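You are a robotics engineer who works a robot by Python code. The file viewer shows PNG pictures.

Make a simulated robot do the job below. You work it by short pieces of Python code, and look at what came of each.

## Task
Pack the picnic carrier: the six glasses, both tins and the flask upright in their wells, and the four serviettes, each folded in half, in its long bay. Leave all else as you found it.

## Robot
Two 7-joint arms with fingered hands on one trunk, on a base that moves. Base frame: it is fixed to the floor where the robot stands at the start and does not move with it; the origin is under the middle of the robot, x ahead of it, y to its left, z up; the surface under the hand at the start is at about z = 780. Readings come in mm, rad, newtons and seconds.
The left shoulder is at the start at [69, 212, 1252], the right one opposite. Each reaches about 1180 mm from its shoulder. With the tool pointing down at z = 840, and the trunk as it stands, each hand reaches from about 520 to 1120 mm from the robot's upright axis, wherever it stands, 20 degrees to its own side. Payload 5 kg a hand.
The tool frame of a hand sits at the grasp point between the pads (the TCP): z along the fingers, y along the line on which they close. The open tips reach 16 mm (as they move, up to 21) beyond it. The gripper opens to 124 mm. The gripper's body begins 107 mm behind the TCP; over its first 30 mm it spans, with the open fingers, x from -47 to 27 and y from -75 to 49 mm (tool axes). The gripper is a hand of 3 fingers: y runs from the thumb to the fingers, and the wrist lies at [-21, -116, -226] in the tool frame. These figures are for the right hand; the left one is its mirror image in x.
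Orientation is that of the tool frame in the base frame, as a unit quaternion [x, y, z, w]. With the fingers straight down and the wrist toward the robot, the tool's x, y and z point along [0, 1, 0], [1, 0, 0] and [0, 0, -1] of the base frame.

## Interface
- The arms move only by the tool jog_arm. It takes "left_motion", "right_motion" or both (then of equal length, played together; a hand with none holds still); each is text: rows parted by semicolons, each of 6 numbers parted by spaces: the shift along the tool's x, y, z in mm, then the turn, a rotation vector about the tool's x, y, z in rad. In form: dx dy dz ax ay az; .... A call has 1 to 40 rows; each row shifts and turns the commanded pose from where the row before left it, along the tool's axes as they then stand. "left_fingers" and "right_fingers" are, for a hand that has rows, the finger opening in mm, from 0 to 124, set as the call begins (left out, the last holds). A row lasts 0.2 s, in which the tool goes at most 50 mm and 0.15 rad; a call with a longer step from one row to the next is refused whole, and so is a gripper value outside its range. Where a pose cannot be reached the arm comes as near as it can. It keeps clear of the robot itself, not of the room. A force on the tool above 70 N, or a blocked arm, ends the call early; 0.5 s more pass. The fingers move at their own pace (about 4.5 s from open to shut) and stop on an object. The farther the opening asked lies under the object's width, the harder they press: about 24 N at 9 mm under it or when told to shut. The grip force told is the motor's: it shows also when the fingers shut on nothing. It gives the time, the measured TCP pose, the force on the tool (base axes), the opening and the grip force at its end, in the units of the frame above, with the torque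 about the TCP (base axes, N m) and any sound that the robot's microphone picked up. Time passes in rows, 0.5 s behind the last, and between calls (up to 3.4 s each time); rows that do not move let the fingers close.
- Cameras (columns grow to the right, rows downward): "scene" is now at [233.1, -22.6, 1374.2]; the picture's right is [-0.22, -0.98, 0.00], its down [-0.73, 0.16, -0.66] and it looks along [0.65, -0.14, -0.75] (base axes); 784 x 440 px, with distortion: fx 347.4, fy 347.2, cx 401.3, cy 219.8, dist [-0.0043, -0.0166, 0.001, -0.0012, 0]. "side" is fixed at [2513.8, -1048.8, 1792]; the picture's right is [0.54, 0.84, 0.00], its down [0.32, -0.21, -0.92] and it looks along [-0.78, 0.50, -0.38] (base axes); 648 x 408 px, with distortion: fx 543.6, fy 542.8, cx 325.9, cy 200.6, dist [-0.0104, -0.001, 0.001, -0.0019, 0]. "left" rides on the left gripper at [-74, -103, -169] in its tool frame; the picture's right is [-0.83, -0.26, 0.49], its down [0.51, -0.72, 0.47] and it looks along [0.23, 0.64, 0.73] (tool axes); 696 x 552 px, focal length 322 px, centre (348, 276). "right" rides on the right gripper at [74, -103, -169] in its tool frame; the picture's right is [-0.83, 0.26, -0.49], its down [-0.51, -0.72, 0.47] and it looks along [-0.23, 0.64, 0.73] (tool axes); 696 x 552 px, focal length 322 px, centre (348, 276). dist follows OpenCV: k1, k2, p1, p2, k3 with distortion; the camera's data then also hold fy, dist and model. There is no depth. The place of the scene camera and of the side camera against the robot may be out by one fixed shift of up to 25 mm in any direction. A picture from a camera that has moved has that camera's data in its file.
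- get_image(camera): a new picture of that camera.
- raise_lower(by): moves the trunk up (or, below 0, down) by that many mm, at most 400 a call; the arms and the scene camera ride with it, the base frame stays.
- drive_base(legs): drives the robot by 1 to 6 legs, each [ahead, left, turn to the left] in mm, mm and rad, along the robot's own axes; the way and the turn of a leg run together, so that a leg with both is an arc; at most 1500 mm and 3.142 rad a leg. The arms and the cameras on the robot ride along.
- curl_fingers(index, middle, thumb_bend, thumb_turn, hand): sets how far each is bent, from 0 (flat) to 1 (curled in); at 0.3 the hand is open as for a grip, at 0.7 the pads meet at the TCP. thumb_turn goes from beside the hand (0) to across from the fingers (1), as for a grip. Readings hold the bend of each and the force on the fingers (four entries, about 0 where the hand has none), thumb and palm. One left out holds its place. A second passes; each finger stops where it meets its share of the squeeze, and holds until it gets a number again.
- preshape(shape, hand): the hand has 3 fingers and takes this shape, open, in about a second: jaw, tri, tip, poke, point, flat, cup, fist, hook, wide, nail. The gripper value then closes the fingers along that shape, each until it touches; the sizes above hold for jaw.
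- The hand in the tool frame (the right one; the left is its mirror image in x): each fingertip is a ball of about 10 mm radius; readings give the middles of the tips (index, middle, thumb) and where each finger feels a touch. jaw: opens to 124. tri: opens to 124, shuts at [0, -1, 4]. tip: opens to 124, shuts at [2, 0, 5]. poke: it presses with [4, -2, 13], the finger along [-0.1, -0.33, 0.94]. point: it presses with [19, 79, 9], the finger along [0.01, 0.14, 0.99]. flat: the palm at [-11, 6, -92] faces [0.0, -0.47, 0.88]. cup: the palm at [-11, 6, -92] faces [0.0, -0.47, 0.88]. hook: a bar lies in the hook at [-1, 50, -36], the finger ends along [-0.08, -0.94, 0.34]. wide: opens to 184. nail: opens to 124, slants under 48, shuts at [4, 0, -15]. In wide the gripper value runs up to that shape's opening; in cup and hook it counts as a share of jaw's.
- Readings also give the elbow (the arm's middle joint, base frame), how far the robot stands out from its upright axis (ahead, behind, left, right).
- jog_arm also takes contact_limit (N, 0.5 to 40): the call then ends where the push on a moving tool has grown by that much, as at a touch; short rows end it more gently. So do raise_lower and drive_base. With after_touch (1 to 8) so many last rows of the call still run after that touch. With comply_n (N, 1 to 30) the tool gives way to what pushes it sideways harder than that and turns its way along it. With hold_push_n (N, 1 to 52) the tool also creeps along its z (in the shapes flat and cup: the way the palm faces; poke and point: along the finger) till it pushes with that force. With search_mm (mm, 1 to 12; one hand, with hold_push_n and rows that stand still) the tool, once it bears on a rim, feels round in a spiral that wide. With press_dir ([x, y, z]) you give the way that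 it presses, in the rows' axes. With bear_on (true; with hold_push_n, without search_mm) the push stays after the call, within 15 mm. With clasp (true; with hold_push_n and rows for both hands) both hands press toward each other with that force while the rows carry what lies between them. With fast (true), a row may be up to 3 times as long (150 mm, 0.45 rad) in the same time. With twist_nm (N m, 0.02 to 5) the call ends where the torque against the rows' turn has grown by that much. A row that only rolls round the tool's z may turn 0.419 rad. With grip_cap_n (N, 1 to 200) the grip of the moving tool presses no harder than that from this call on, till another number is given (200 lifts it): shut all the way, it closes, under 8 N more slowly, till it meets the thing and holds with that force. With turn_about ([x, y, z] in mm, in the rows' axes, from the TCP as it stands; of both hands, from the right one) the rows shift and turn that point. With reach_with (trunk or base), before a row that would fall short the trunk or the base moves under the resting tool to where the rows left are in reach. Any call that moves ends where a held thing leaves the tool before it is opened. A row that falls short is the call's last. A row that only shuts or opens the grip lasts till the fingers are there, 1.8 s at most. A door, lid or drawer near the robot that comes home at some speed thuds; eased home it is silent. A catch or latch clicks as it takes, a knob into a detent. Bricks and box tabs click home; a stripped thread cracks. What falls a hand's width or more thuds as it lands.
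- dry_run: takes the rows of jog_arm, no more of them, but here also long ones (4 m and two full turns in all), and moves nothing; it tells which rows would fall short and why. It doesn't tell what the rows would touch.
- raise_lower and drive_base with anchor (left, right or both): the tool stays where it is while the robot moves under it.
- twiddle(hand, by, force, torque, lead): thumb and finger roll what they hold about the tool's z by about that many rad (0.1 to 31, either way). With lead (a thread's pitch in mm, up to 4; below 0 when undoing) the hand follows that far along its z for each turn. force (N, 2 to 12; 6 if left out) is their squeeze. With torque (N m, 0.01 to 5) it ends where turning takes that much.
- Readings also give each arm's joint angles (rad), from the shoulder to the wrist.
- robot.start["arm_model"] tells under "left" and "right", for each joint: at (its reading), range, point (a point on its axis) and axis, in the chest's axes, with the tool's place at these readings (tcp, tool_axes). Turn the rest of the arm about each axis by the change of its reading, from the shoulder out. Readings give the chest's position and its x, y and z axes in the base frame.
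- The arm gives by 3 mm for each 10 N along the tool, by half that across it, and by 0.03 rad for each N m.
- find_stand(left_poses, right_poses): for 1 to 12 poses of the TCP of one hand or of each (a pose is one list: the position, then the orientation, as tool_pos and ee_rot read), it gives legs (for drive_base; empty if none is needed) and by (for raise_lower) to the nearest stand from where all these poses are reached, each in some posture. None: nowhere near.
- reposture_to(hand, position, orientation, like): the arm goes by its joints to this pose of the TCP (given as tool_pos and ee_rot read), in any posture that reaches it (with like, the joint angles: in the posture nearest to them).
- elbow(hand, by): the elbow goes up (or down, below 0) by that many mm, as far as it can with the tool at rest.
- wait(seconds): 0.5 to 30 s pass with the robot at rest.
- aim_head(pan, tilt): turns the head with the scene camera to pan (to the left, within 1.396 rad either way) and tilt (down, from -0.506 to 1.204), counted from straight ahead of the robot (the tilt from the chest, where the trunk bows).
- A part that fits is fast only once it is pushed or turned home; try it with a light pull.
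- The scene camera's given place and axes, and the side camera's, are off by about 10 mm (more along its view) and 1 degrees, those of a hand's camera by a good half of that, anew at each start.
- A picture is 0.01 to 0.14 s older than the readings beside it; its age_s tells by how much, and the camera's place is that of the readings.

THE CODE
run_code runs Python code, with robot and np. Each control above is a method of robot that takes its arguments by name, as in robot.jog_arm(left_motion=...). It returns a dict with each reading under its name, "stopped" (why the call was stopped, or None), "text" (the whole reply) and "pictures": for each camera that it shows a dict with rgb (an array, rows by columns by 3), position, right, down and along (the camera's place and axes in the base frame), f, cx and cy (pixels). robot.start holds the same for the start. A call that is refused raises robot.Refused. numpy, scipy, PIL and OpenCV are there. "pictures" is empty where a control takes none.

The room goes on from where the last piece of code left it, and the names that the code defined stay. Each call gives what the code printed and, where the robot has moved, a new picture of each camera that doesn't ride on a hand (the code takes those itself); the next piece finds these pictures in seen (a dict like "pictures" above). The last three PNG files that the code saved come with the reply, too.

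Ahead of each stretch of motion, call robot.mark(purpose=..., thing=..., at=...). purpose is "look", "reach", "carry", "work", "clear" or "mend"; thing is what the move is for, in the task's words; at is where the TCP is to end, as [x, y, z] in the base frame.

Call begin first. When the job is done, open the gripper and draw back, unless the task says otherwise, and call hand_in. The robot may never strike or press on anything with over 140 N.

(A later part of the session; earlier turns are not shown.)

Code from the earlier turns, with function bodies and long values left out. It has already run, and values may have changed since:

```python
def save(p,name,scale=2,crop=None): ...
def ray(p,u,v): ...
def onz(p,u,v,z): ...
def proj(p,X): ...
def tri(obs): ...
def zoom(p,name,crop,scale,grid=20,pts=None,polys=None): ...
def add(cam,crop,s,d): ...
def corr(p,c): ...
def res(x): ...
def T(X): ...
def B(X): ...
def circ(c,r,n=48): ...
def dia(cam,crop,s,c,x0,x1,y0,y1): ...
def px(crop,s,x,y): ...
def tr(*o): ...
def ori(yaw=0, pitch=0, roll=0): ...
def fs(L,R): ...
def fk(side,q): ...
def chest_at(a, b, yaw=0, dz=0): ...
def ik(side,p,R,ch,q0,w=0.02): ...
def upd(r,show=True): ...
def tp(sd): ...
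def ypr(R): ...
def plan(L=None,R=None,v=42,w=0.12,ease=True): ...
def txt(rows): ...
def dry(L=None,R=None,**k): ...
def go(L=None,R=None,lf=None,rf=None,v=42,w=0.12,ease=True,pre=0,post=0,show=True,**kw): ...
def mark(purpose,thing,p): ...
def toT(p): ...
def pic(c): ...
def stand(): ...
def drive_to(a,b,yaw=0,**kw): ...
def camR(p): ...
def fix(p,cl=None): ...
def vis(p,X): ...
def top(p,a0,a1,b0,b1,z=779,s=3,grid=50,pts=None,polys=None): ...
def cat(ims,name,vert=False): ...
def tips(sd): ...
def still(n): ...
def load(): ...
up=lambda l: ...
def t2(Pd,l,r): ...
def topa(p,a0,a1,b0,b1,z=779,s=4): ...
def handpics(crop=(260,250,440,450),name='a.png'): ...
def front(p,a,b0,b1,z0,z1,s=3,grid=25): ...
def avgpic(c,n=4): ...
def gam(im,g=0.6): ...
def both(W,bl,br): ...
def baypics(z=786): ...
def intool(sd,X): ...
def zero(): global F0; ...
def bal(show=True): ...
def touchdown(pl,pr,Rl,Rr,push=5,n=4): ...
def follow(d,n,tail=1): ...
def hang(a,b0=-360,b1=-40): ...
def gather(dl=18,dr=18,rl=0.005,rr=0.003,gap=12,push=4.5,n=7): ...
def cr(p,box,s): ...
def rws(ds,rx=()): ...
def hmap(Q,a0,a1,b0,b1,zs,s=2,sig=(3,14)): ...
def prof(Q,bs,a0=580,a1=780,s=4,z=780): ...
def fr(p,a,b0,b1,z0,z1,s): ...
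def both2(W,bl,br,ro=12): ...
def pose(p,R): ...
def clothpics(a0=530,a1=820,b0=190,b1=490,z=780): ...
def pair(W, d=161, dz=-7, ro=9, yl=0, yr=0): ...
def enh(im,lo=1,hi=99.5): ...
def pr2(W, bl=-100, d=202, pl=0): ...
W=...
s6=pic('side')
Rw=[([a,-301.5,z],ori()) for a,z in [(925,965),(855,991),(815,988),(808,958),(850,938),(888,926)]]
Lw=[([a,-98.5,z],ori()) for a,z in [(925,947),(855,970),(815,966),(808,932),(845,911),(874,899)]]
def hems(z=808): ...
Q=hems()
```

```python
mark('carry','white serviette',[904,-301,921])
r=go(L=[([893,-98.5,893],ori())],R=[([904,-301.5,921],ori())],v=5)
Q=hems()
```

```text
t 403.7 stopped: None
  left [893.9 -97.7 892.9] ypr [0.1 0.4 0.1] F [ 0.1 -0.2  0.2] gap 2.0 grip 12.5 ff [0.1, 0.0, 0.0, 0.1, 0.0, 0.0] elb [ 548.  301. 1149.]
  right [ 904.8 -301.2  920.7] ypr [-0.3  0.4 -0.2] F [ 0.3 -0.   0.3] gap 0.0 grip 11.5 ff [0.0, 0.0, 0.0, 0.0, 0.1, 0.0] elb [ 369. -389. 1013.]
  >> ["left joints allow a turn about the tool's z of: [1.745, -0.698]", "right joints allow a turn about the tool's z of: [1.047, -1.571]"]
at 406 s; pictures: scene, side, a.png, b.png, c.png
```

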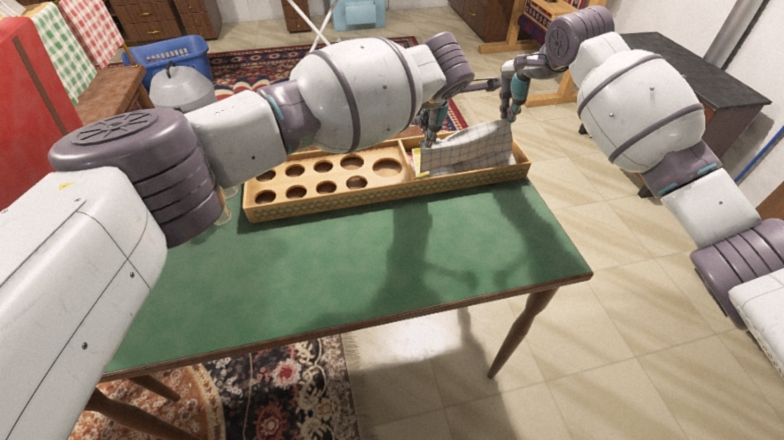

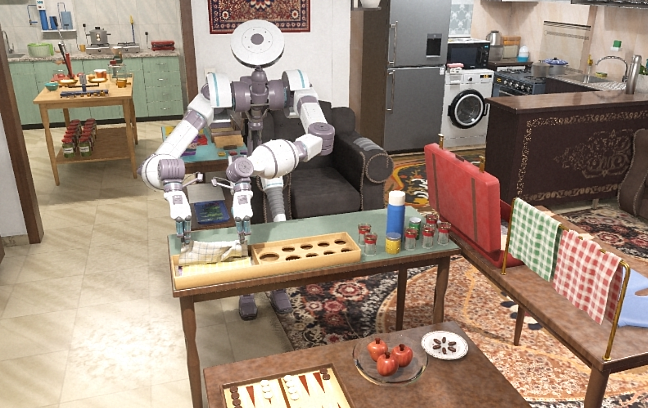

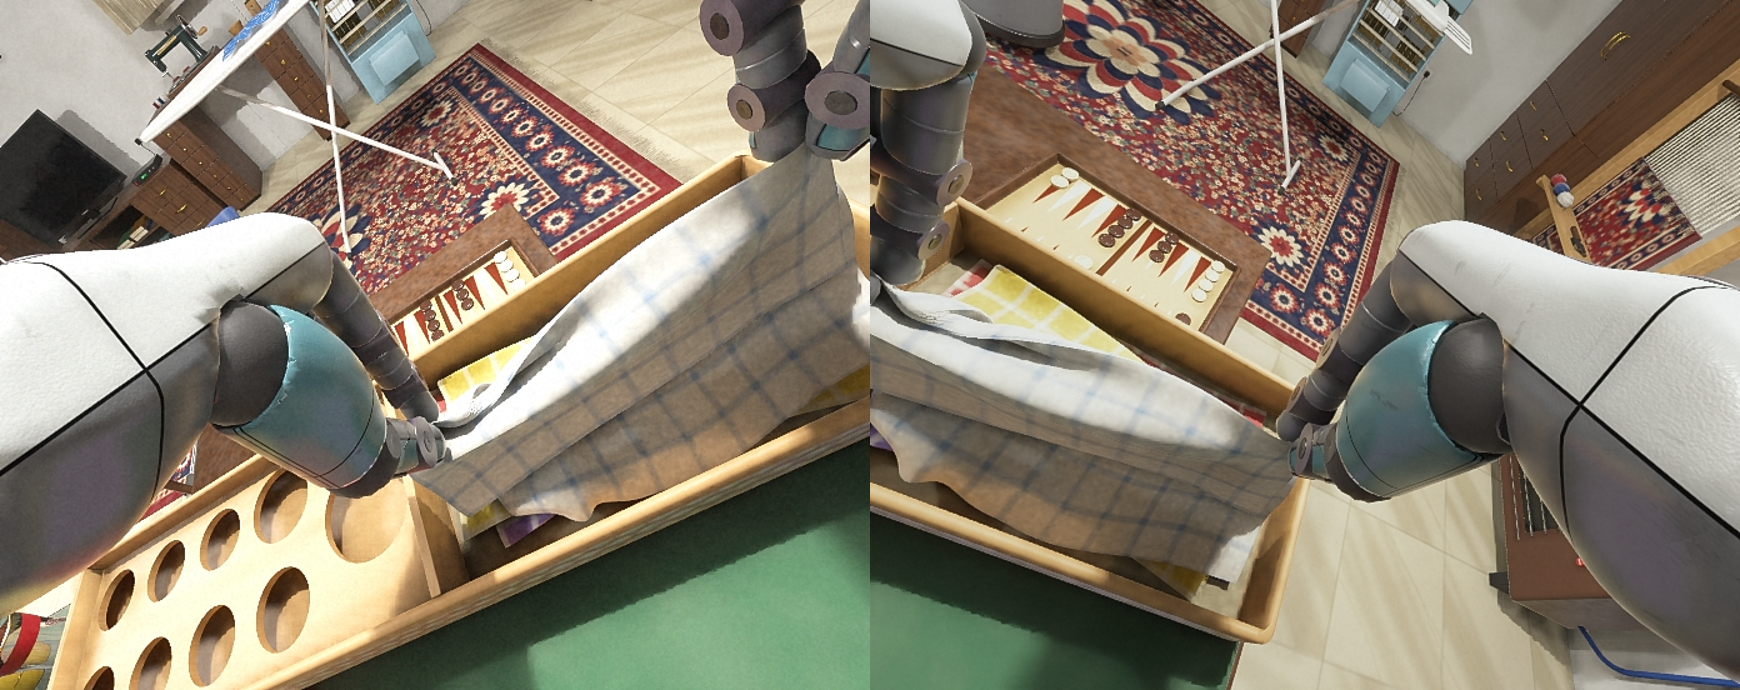

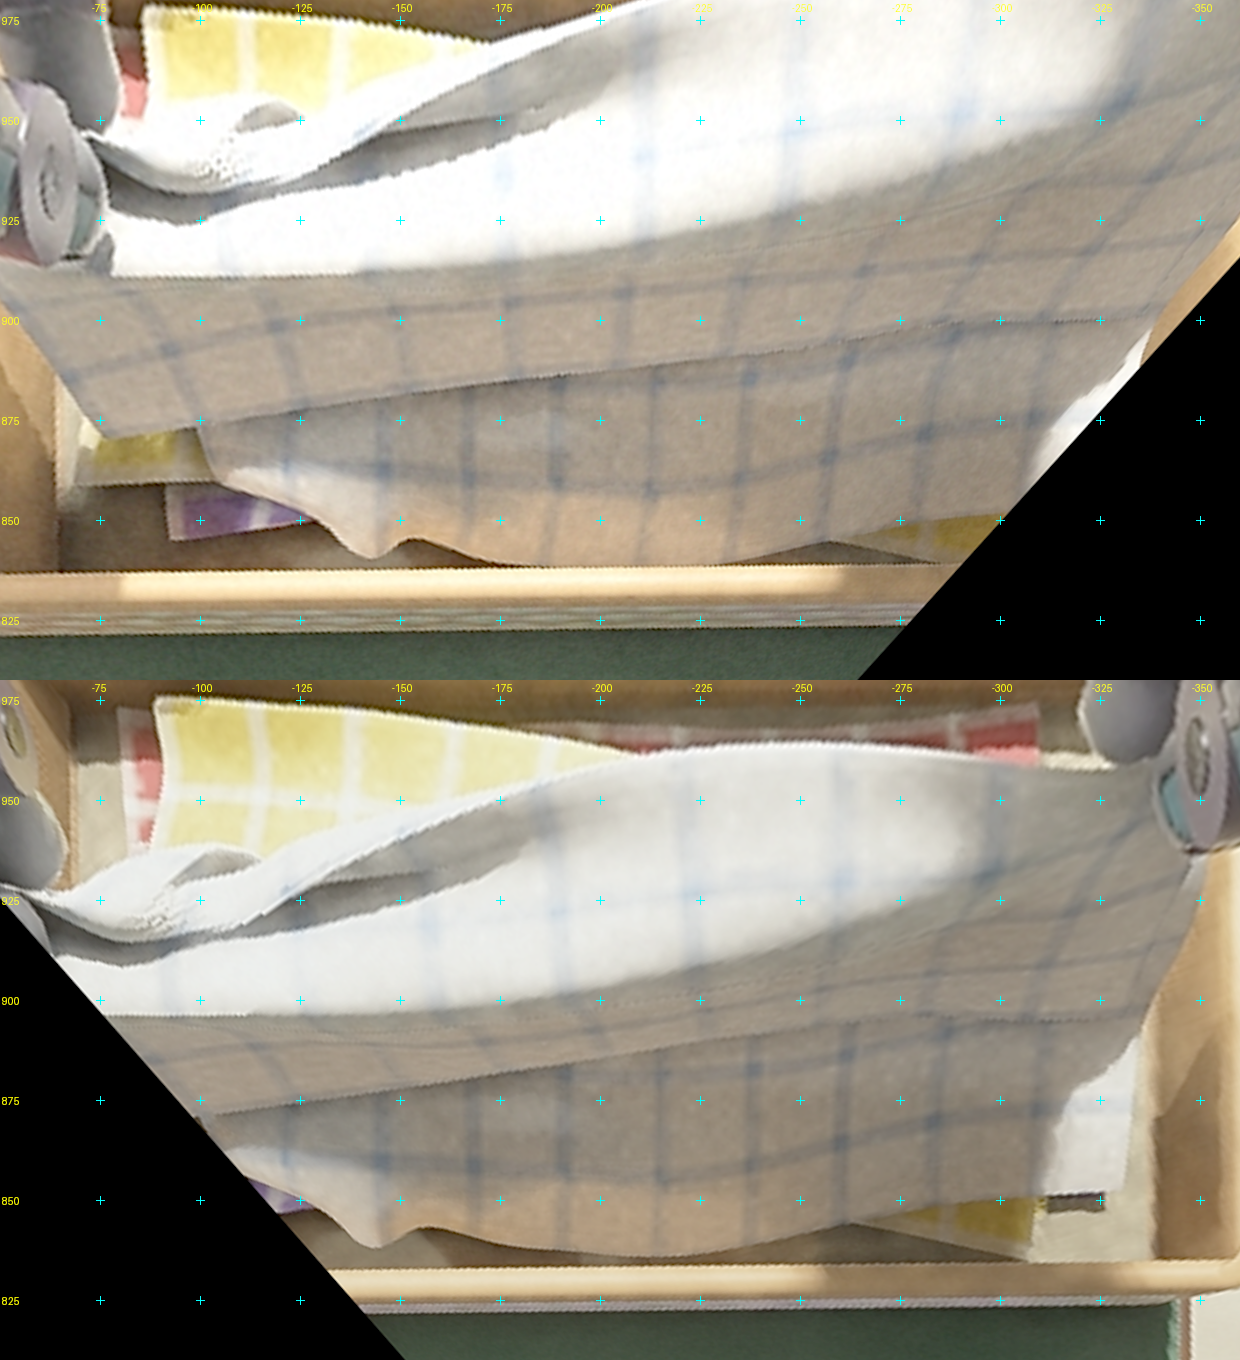

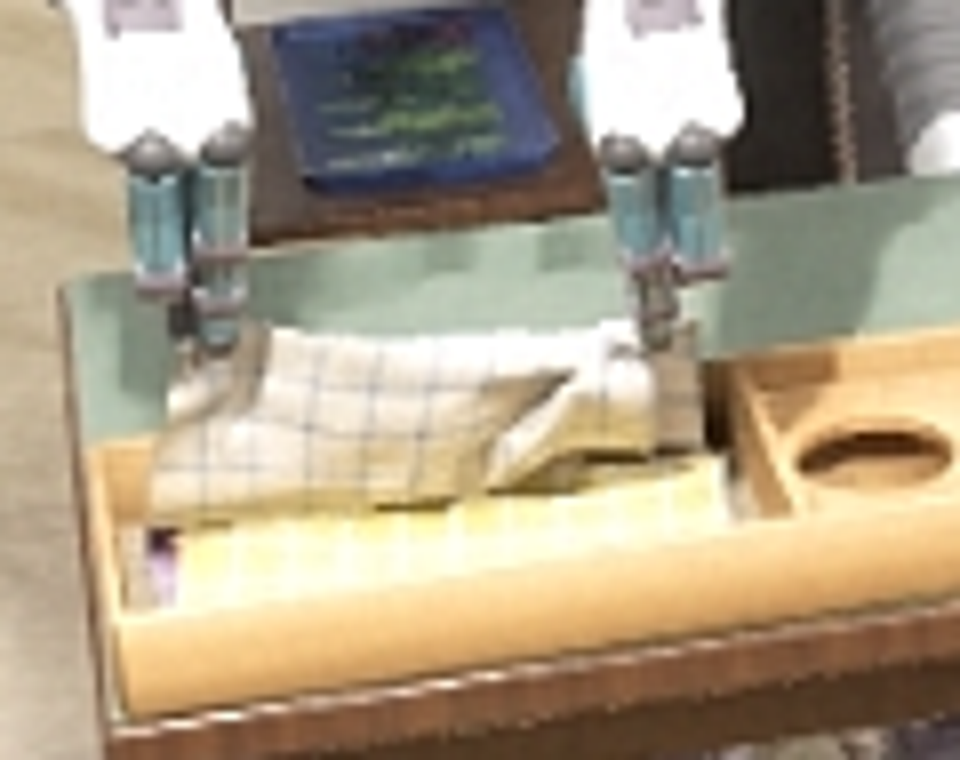

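```python
Rw=[([a,b,z],ori(0,p,0)) for a,b,z,p in [(882,-302,926,0),(862,-303,924,0),(870,-303,911,0),(889,-303,890,-1),(921,-303,857,-5),(945,-303,834,-8)]]
Lw=[([a,b,z],ori(0,p,0)) for a,b,z,p in [(886,-102,902,0),(876,-105,902,0),(885,-105,891,0),(900,-104,875,-1),(923,-103,846,-3),(939,-102,826,-5)]]
mark('carry','white serviette',[945,-303,834])
r=go(L=Lw,R=Rw,v=[11,9,8,12,16,13])
Q=hems(806)
```

```text
t 409.5 stopped: None
  left [ 938.2 -102.8  825.8] ypr [-0.  -5.  -0.2] F [-0.4  0.3  0.5] gap 2.0 grip 12.1 ff [0.0, 0.0, 0.1, 0.0, 0.1, 0.0] elb [ 531.  228. 1125.]
  right [ 944.1 -303.   834.7] ypr [ 0.3 -7.9  0.1] F [ 0.1 -0.2  0.5] gap 0.0 grip 11.6 ff [0.1, 0.0, 0.0, 0.1, 0.1, 0.0] elb [ 421. -335. 1020.]
  >> ["left joints allow a turn about the tool's z of: [1.047, -0.524]", "right joints allow a turn about the tool's z of: [0.873, -0.873]"]
at 410 s; pictures: scene, side, a.png, b.png, c.png
```

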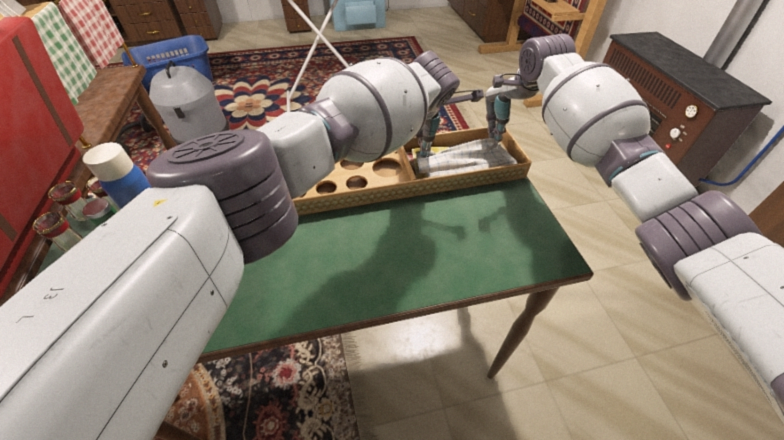

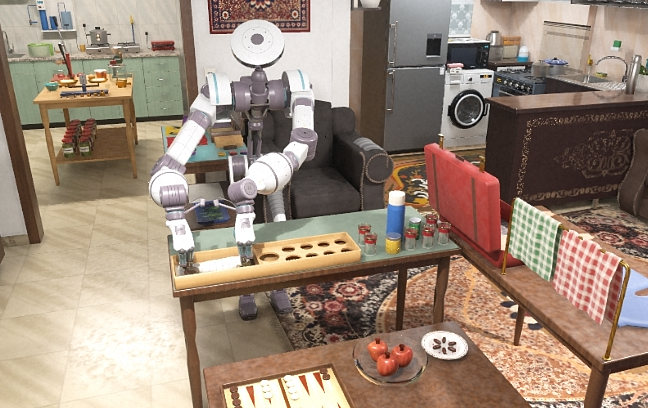

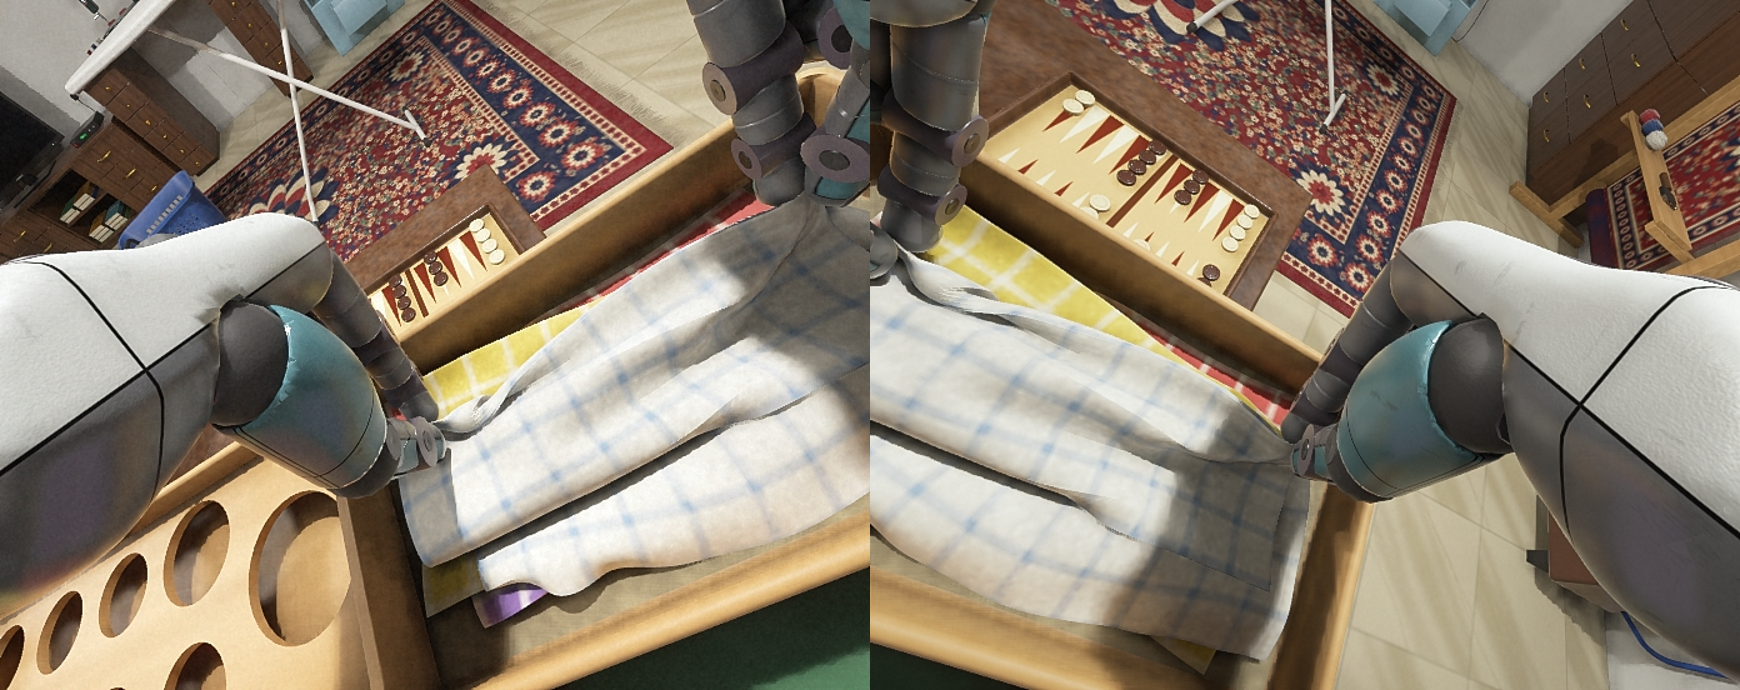

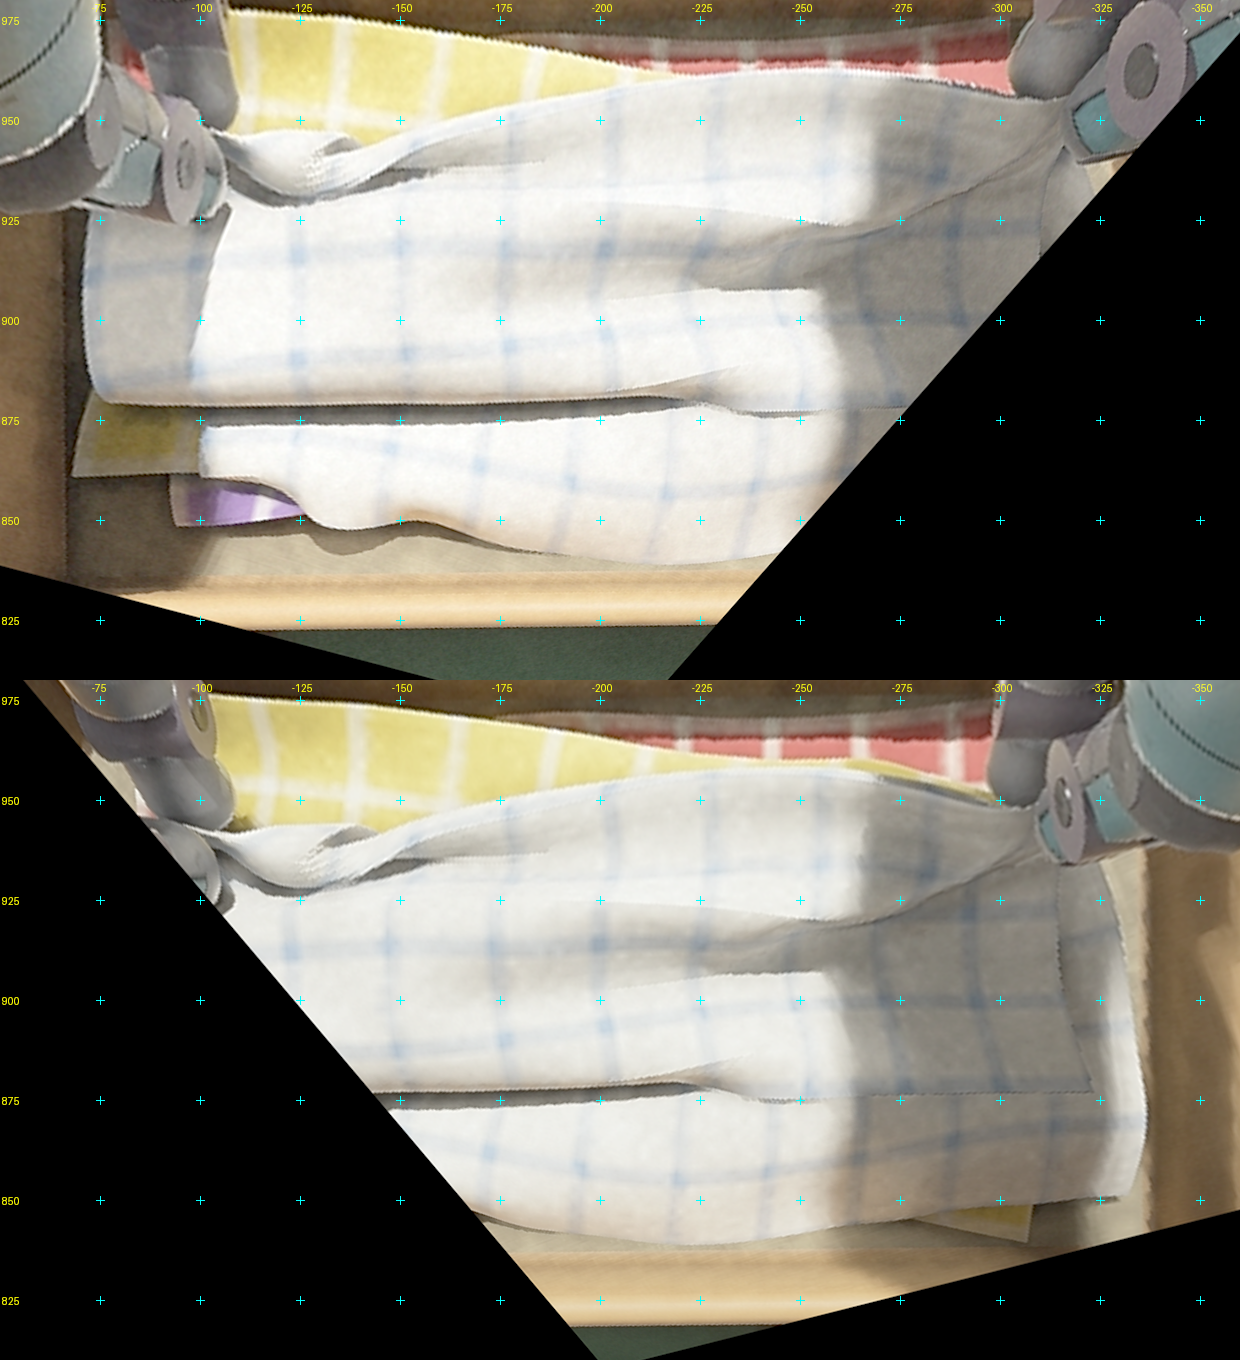

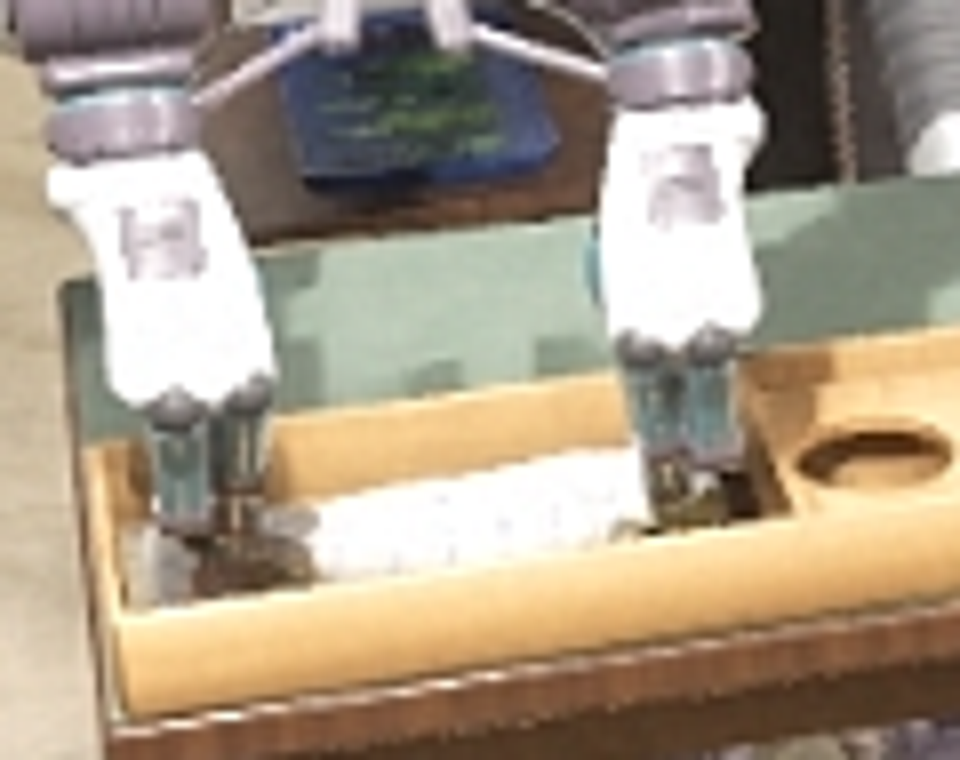

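```python
mark('mend','white serviette',[936,-103,830])
r=go(L=[([934,-102,832],ori(0,-2,0))],R=[([936,-303,848],ori(0,-4,0))],v=7)
r=upd(robot.jog_arm(left_motion=still(4),left_fingers=18))
Q=hems(812)
cat([cr(Q['left'],(280,230,500,450),3.8),cr(Q['right'],(0,120,220,340),3.8)],'a.png')
print(tips('left'))
```

```text
t 411.4 stopped: None
  left [ 934.5 -102.2  831.7] ypr [ 0.1 -2.1  0.3] F [ 0.1  0.1 -0.2] gap 2.0 grip 12.0 ff [0.0, 0.0, 0.1, 0.1, 0.0, 0.0] elb [ 535.  245. 1130.]
  right [ 936.5 -302.3  847.7] ypr [-0.  -4.4  0.2] F [ 0.4 -0.2  0.7] gap 0.0 grip 12.2 ff [0.1, 0.1, 0.0, 0.0, 0.1, 0.0] elb [ 402. -353. 1013.]
  >> ["left joints allow a turn about the tool's z of: [1.222, -0.524]", "right joints allow a turn about the tool's z of: [1.047, -1.047]"]
t 413.1 stopped: None
  left [ 934.4 -101.9  831.6] ypr [ 0.1 -2.1  0.3] F [0.1 0.3 0.3] gap 15.2 grip 0.1 ff [0.0, 0.1, 0.1, 0.0, 0.0, 0.0] elb [ 536.  245. 1129.]
  right [ 936.6 -302.7  847.2] ypr [-0.  -4.4  0.2] F [ 0.4 -0.2  0.1] gap 0.0 grip 12.1 ff [0.0, 0.0, 0.0, 0.1, 0.0, 0.0] elb [ 402. -353. 1012.]
  >> ['left_mean force: [0.08, 0.28, 0.01]', 'right_mean force: [0.17, -0.28, 0.07]', "left joints allow a turn about the tool's z of: [1.222, -0.524]"]
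[[ 953.449 -103.652  824.593]
 [ 932.36   -89.002  888.978]
 [ 913.835 -101.605  827.746]]
at 413 s; pictures: scene, side, b.png, c.png, a.png
```

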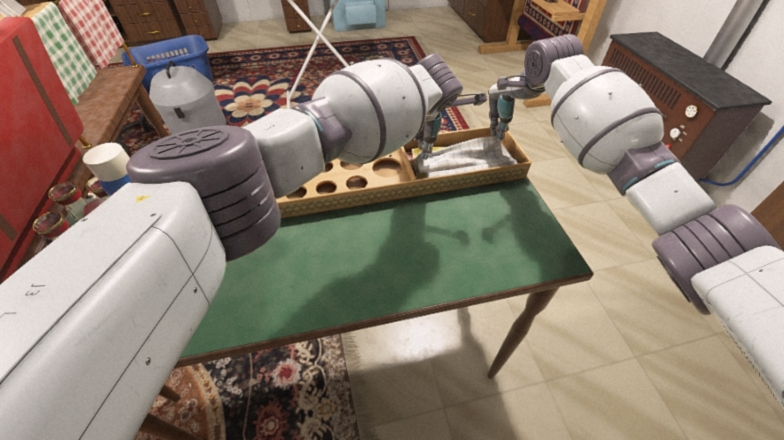

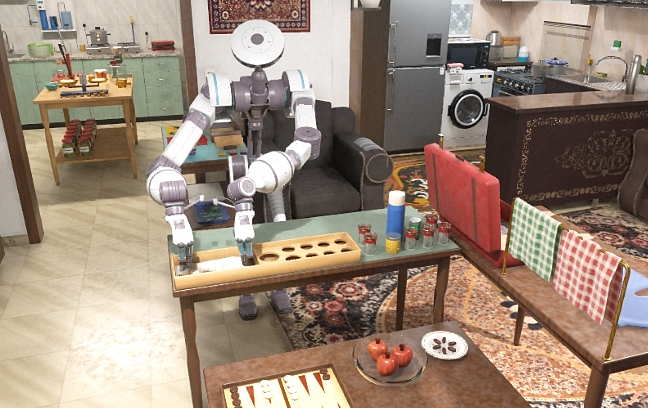

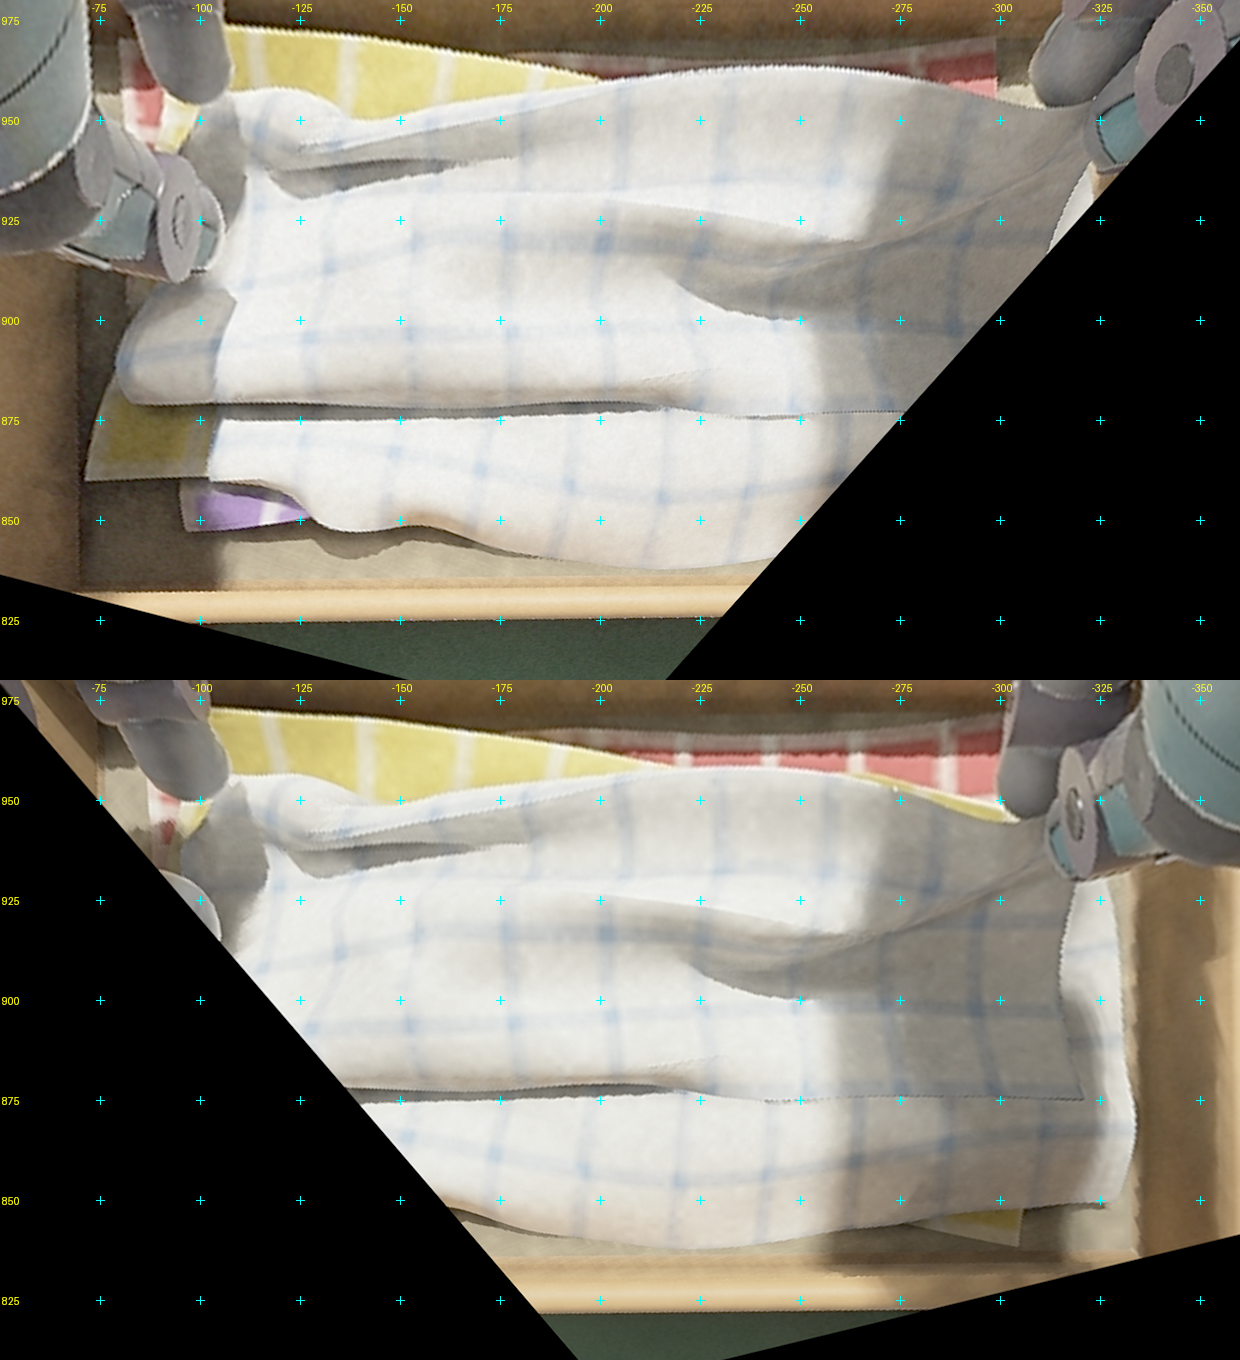

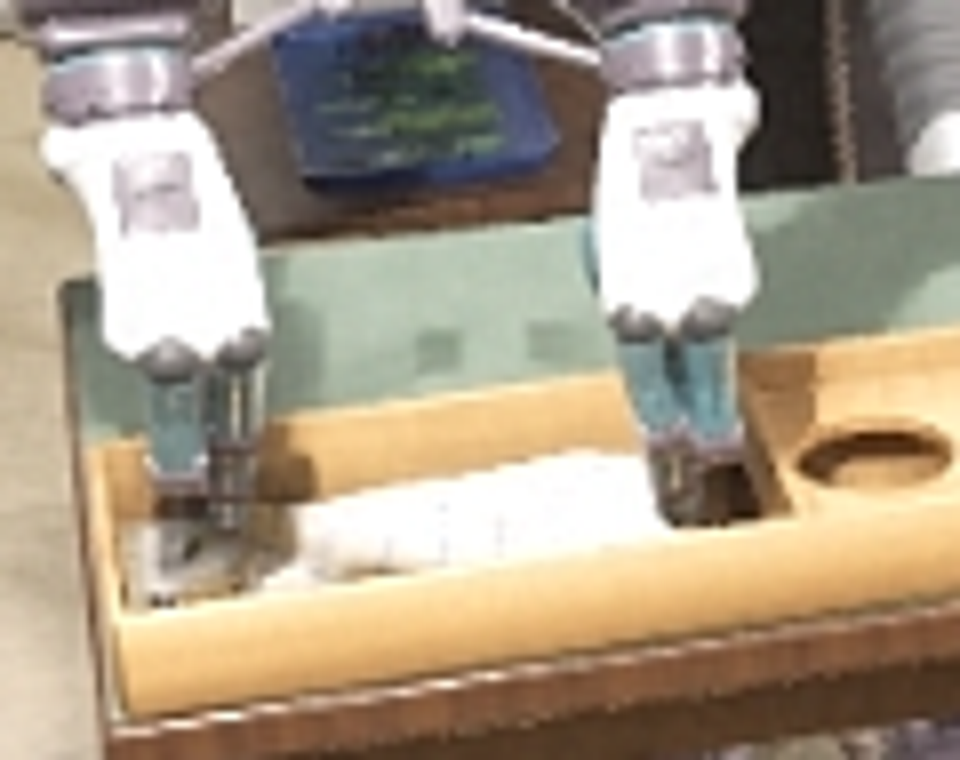

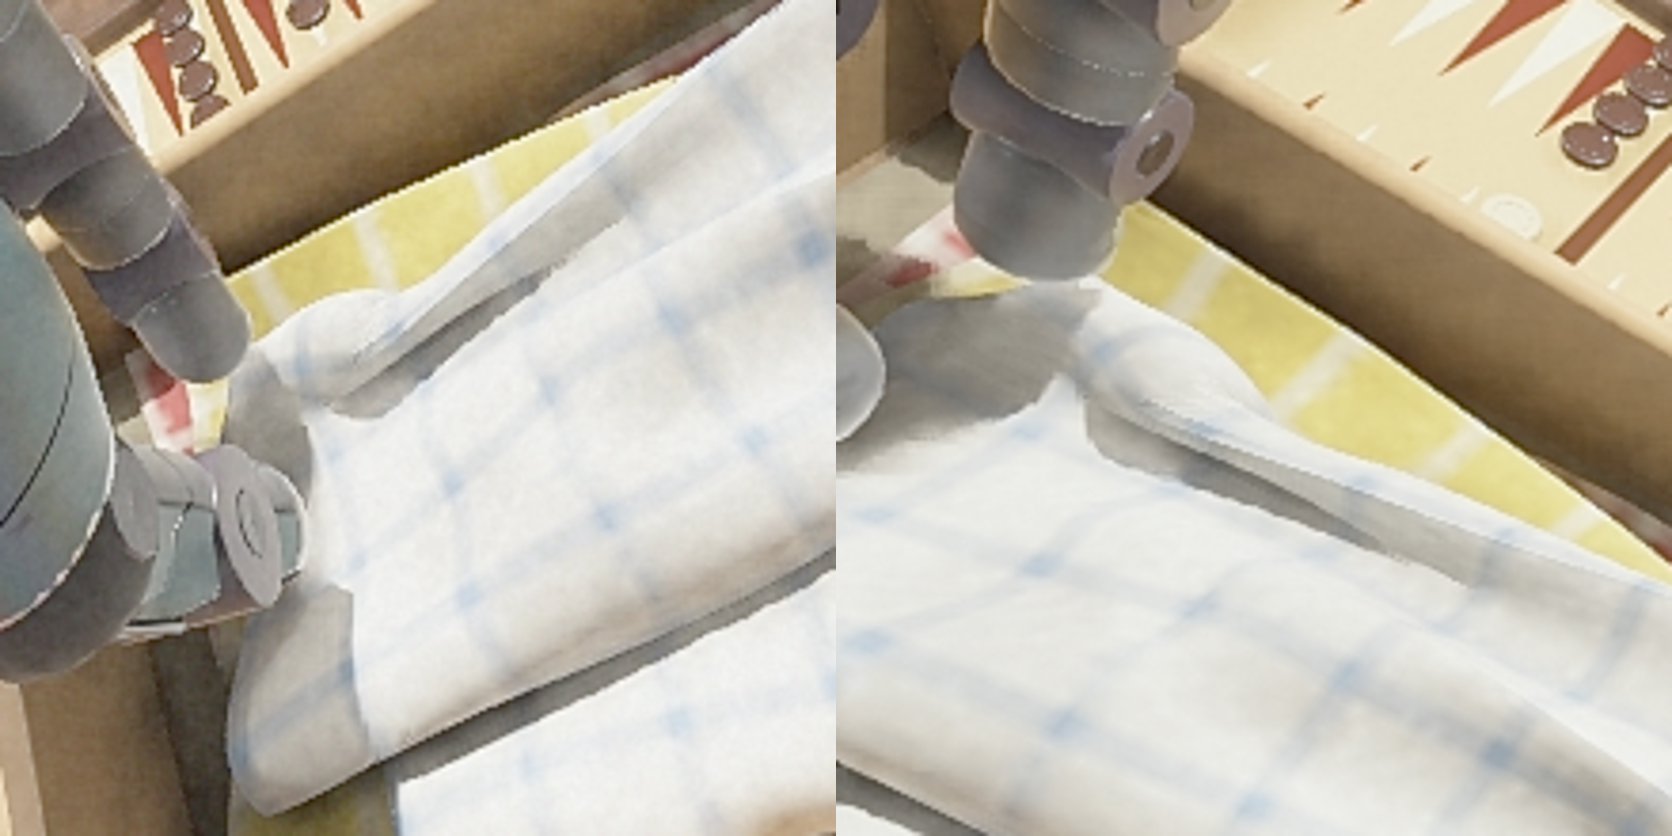

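```python
mark('mend','white serviette',[887,-104,822])
r=go(L=[([928,-102,846],ori(0,-3,0)),([890,-104,843],ori(0,-7,0)),([888,-104,823],ori(0,-7,0))],lf=24,v=[12,16,9],post=1)
Q=hems(815)
cat([cr(Q['left'],(280,230,500,450),3.8),cr(Q['right'],(0,150,260,410),3.2)],'a.png')
print(tips('left'))
```

```text
t 415.1 stopped: None
  left [ 887.2 -103.5  822.8] ypr [ 0.  -6.9 -0.1] F [-0.1  0.2 -0.2] gap 20.3 grip 0.1 ff [0.0, 0.0, 0.0, 0.1, 0.0, 0.0] elb [ 537.  270. 1121.]
  right [ 936.3 -302.6  847.1] ypr [-0.  -4.4  0.2] F [ 0.4 -0.3  0.1] gap 0.0 grip 12.0 ff [0.0, 0.1, 0.0, 0.1, 0.0, 0.0] elb [ 402. -353. 1013.]
  >> ["left joints allow a turn about the tool's z of: [1.396, -0.698]"]
[[ 907.461 -105.573  814.227]
 [ 889.989  -90.173  880.058]
 [ 864.244 -103.491  822.544]]
at 415 s; pictures: scene, side, b.png, c.png, a.png
```

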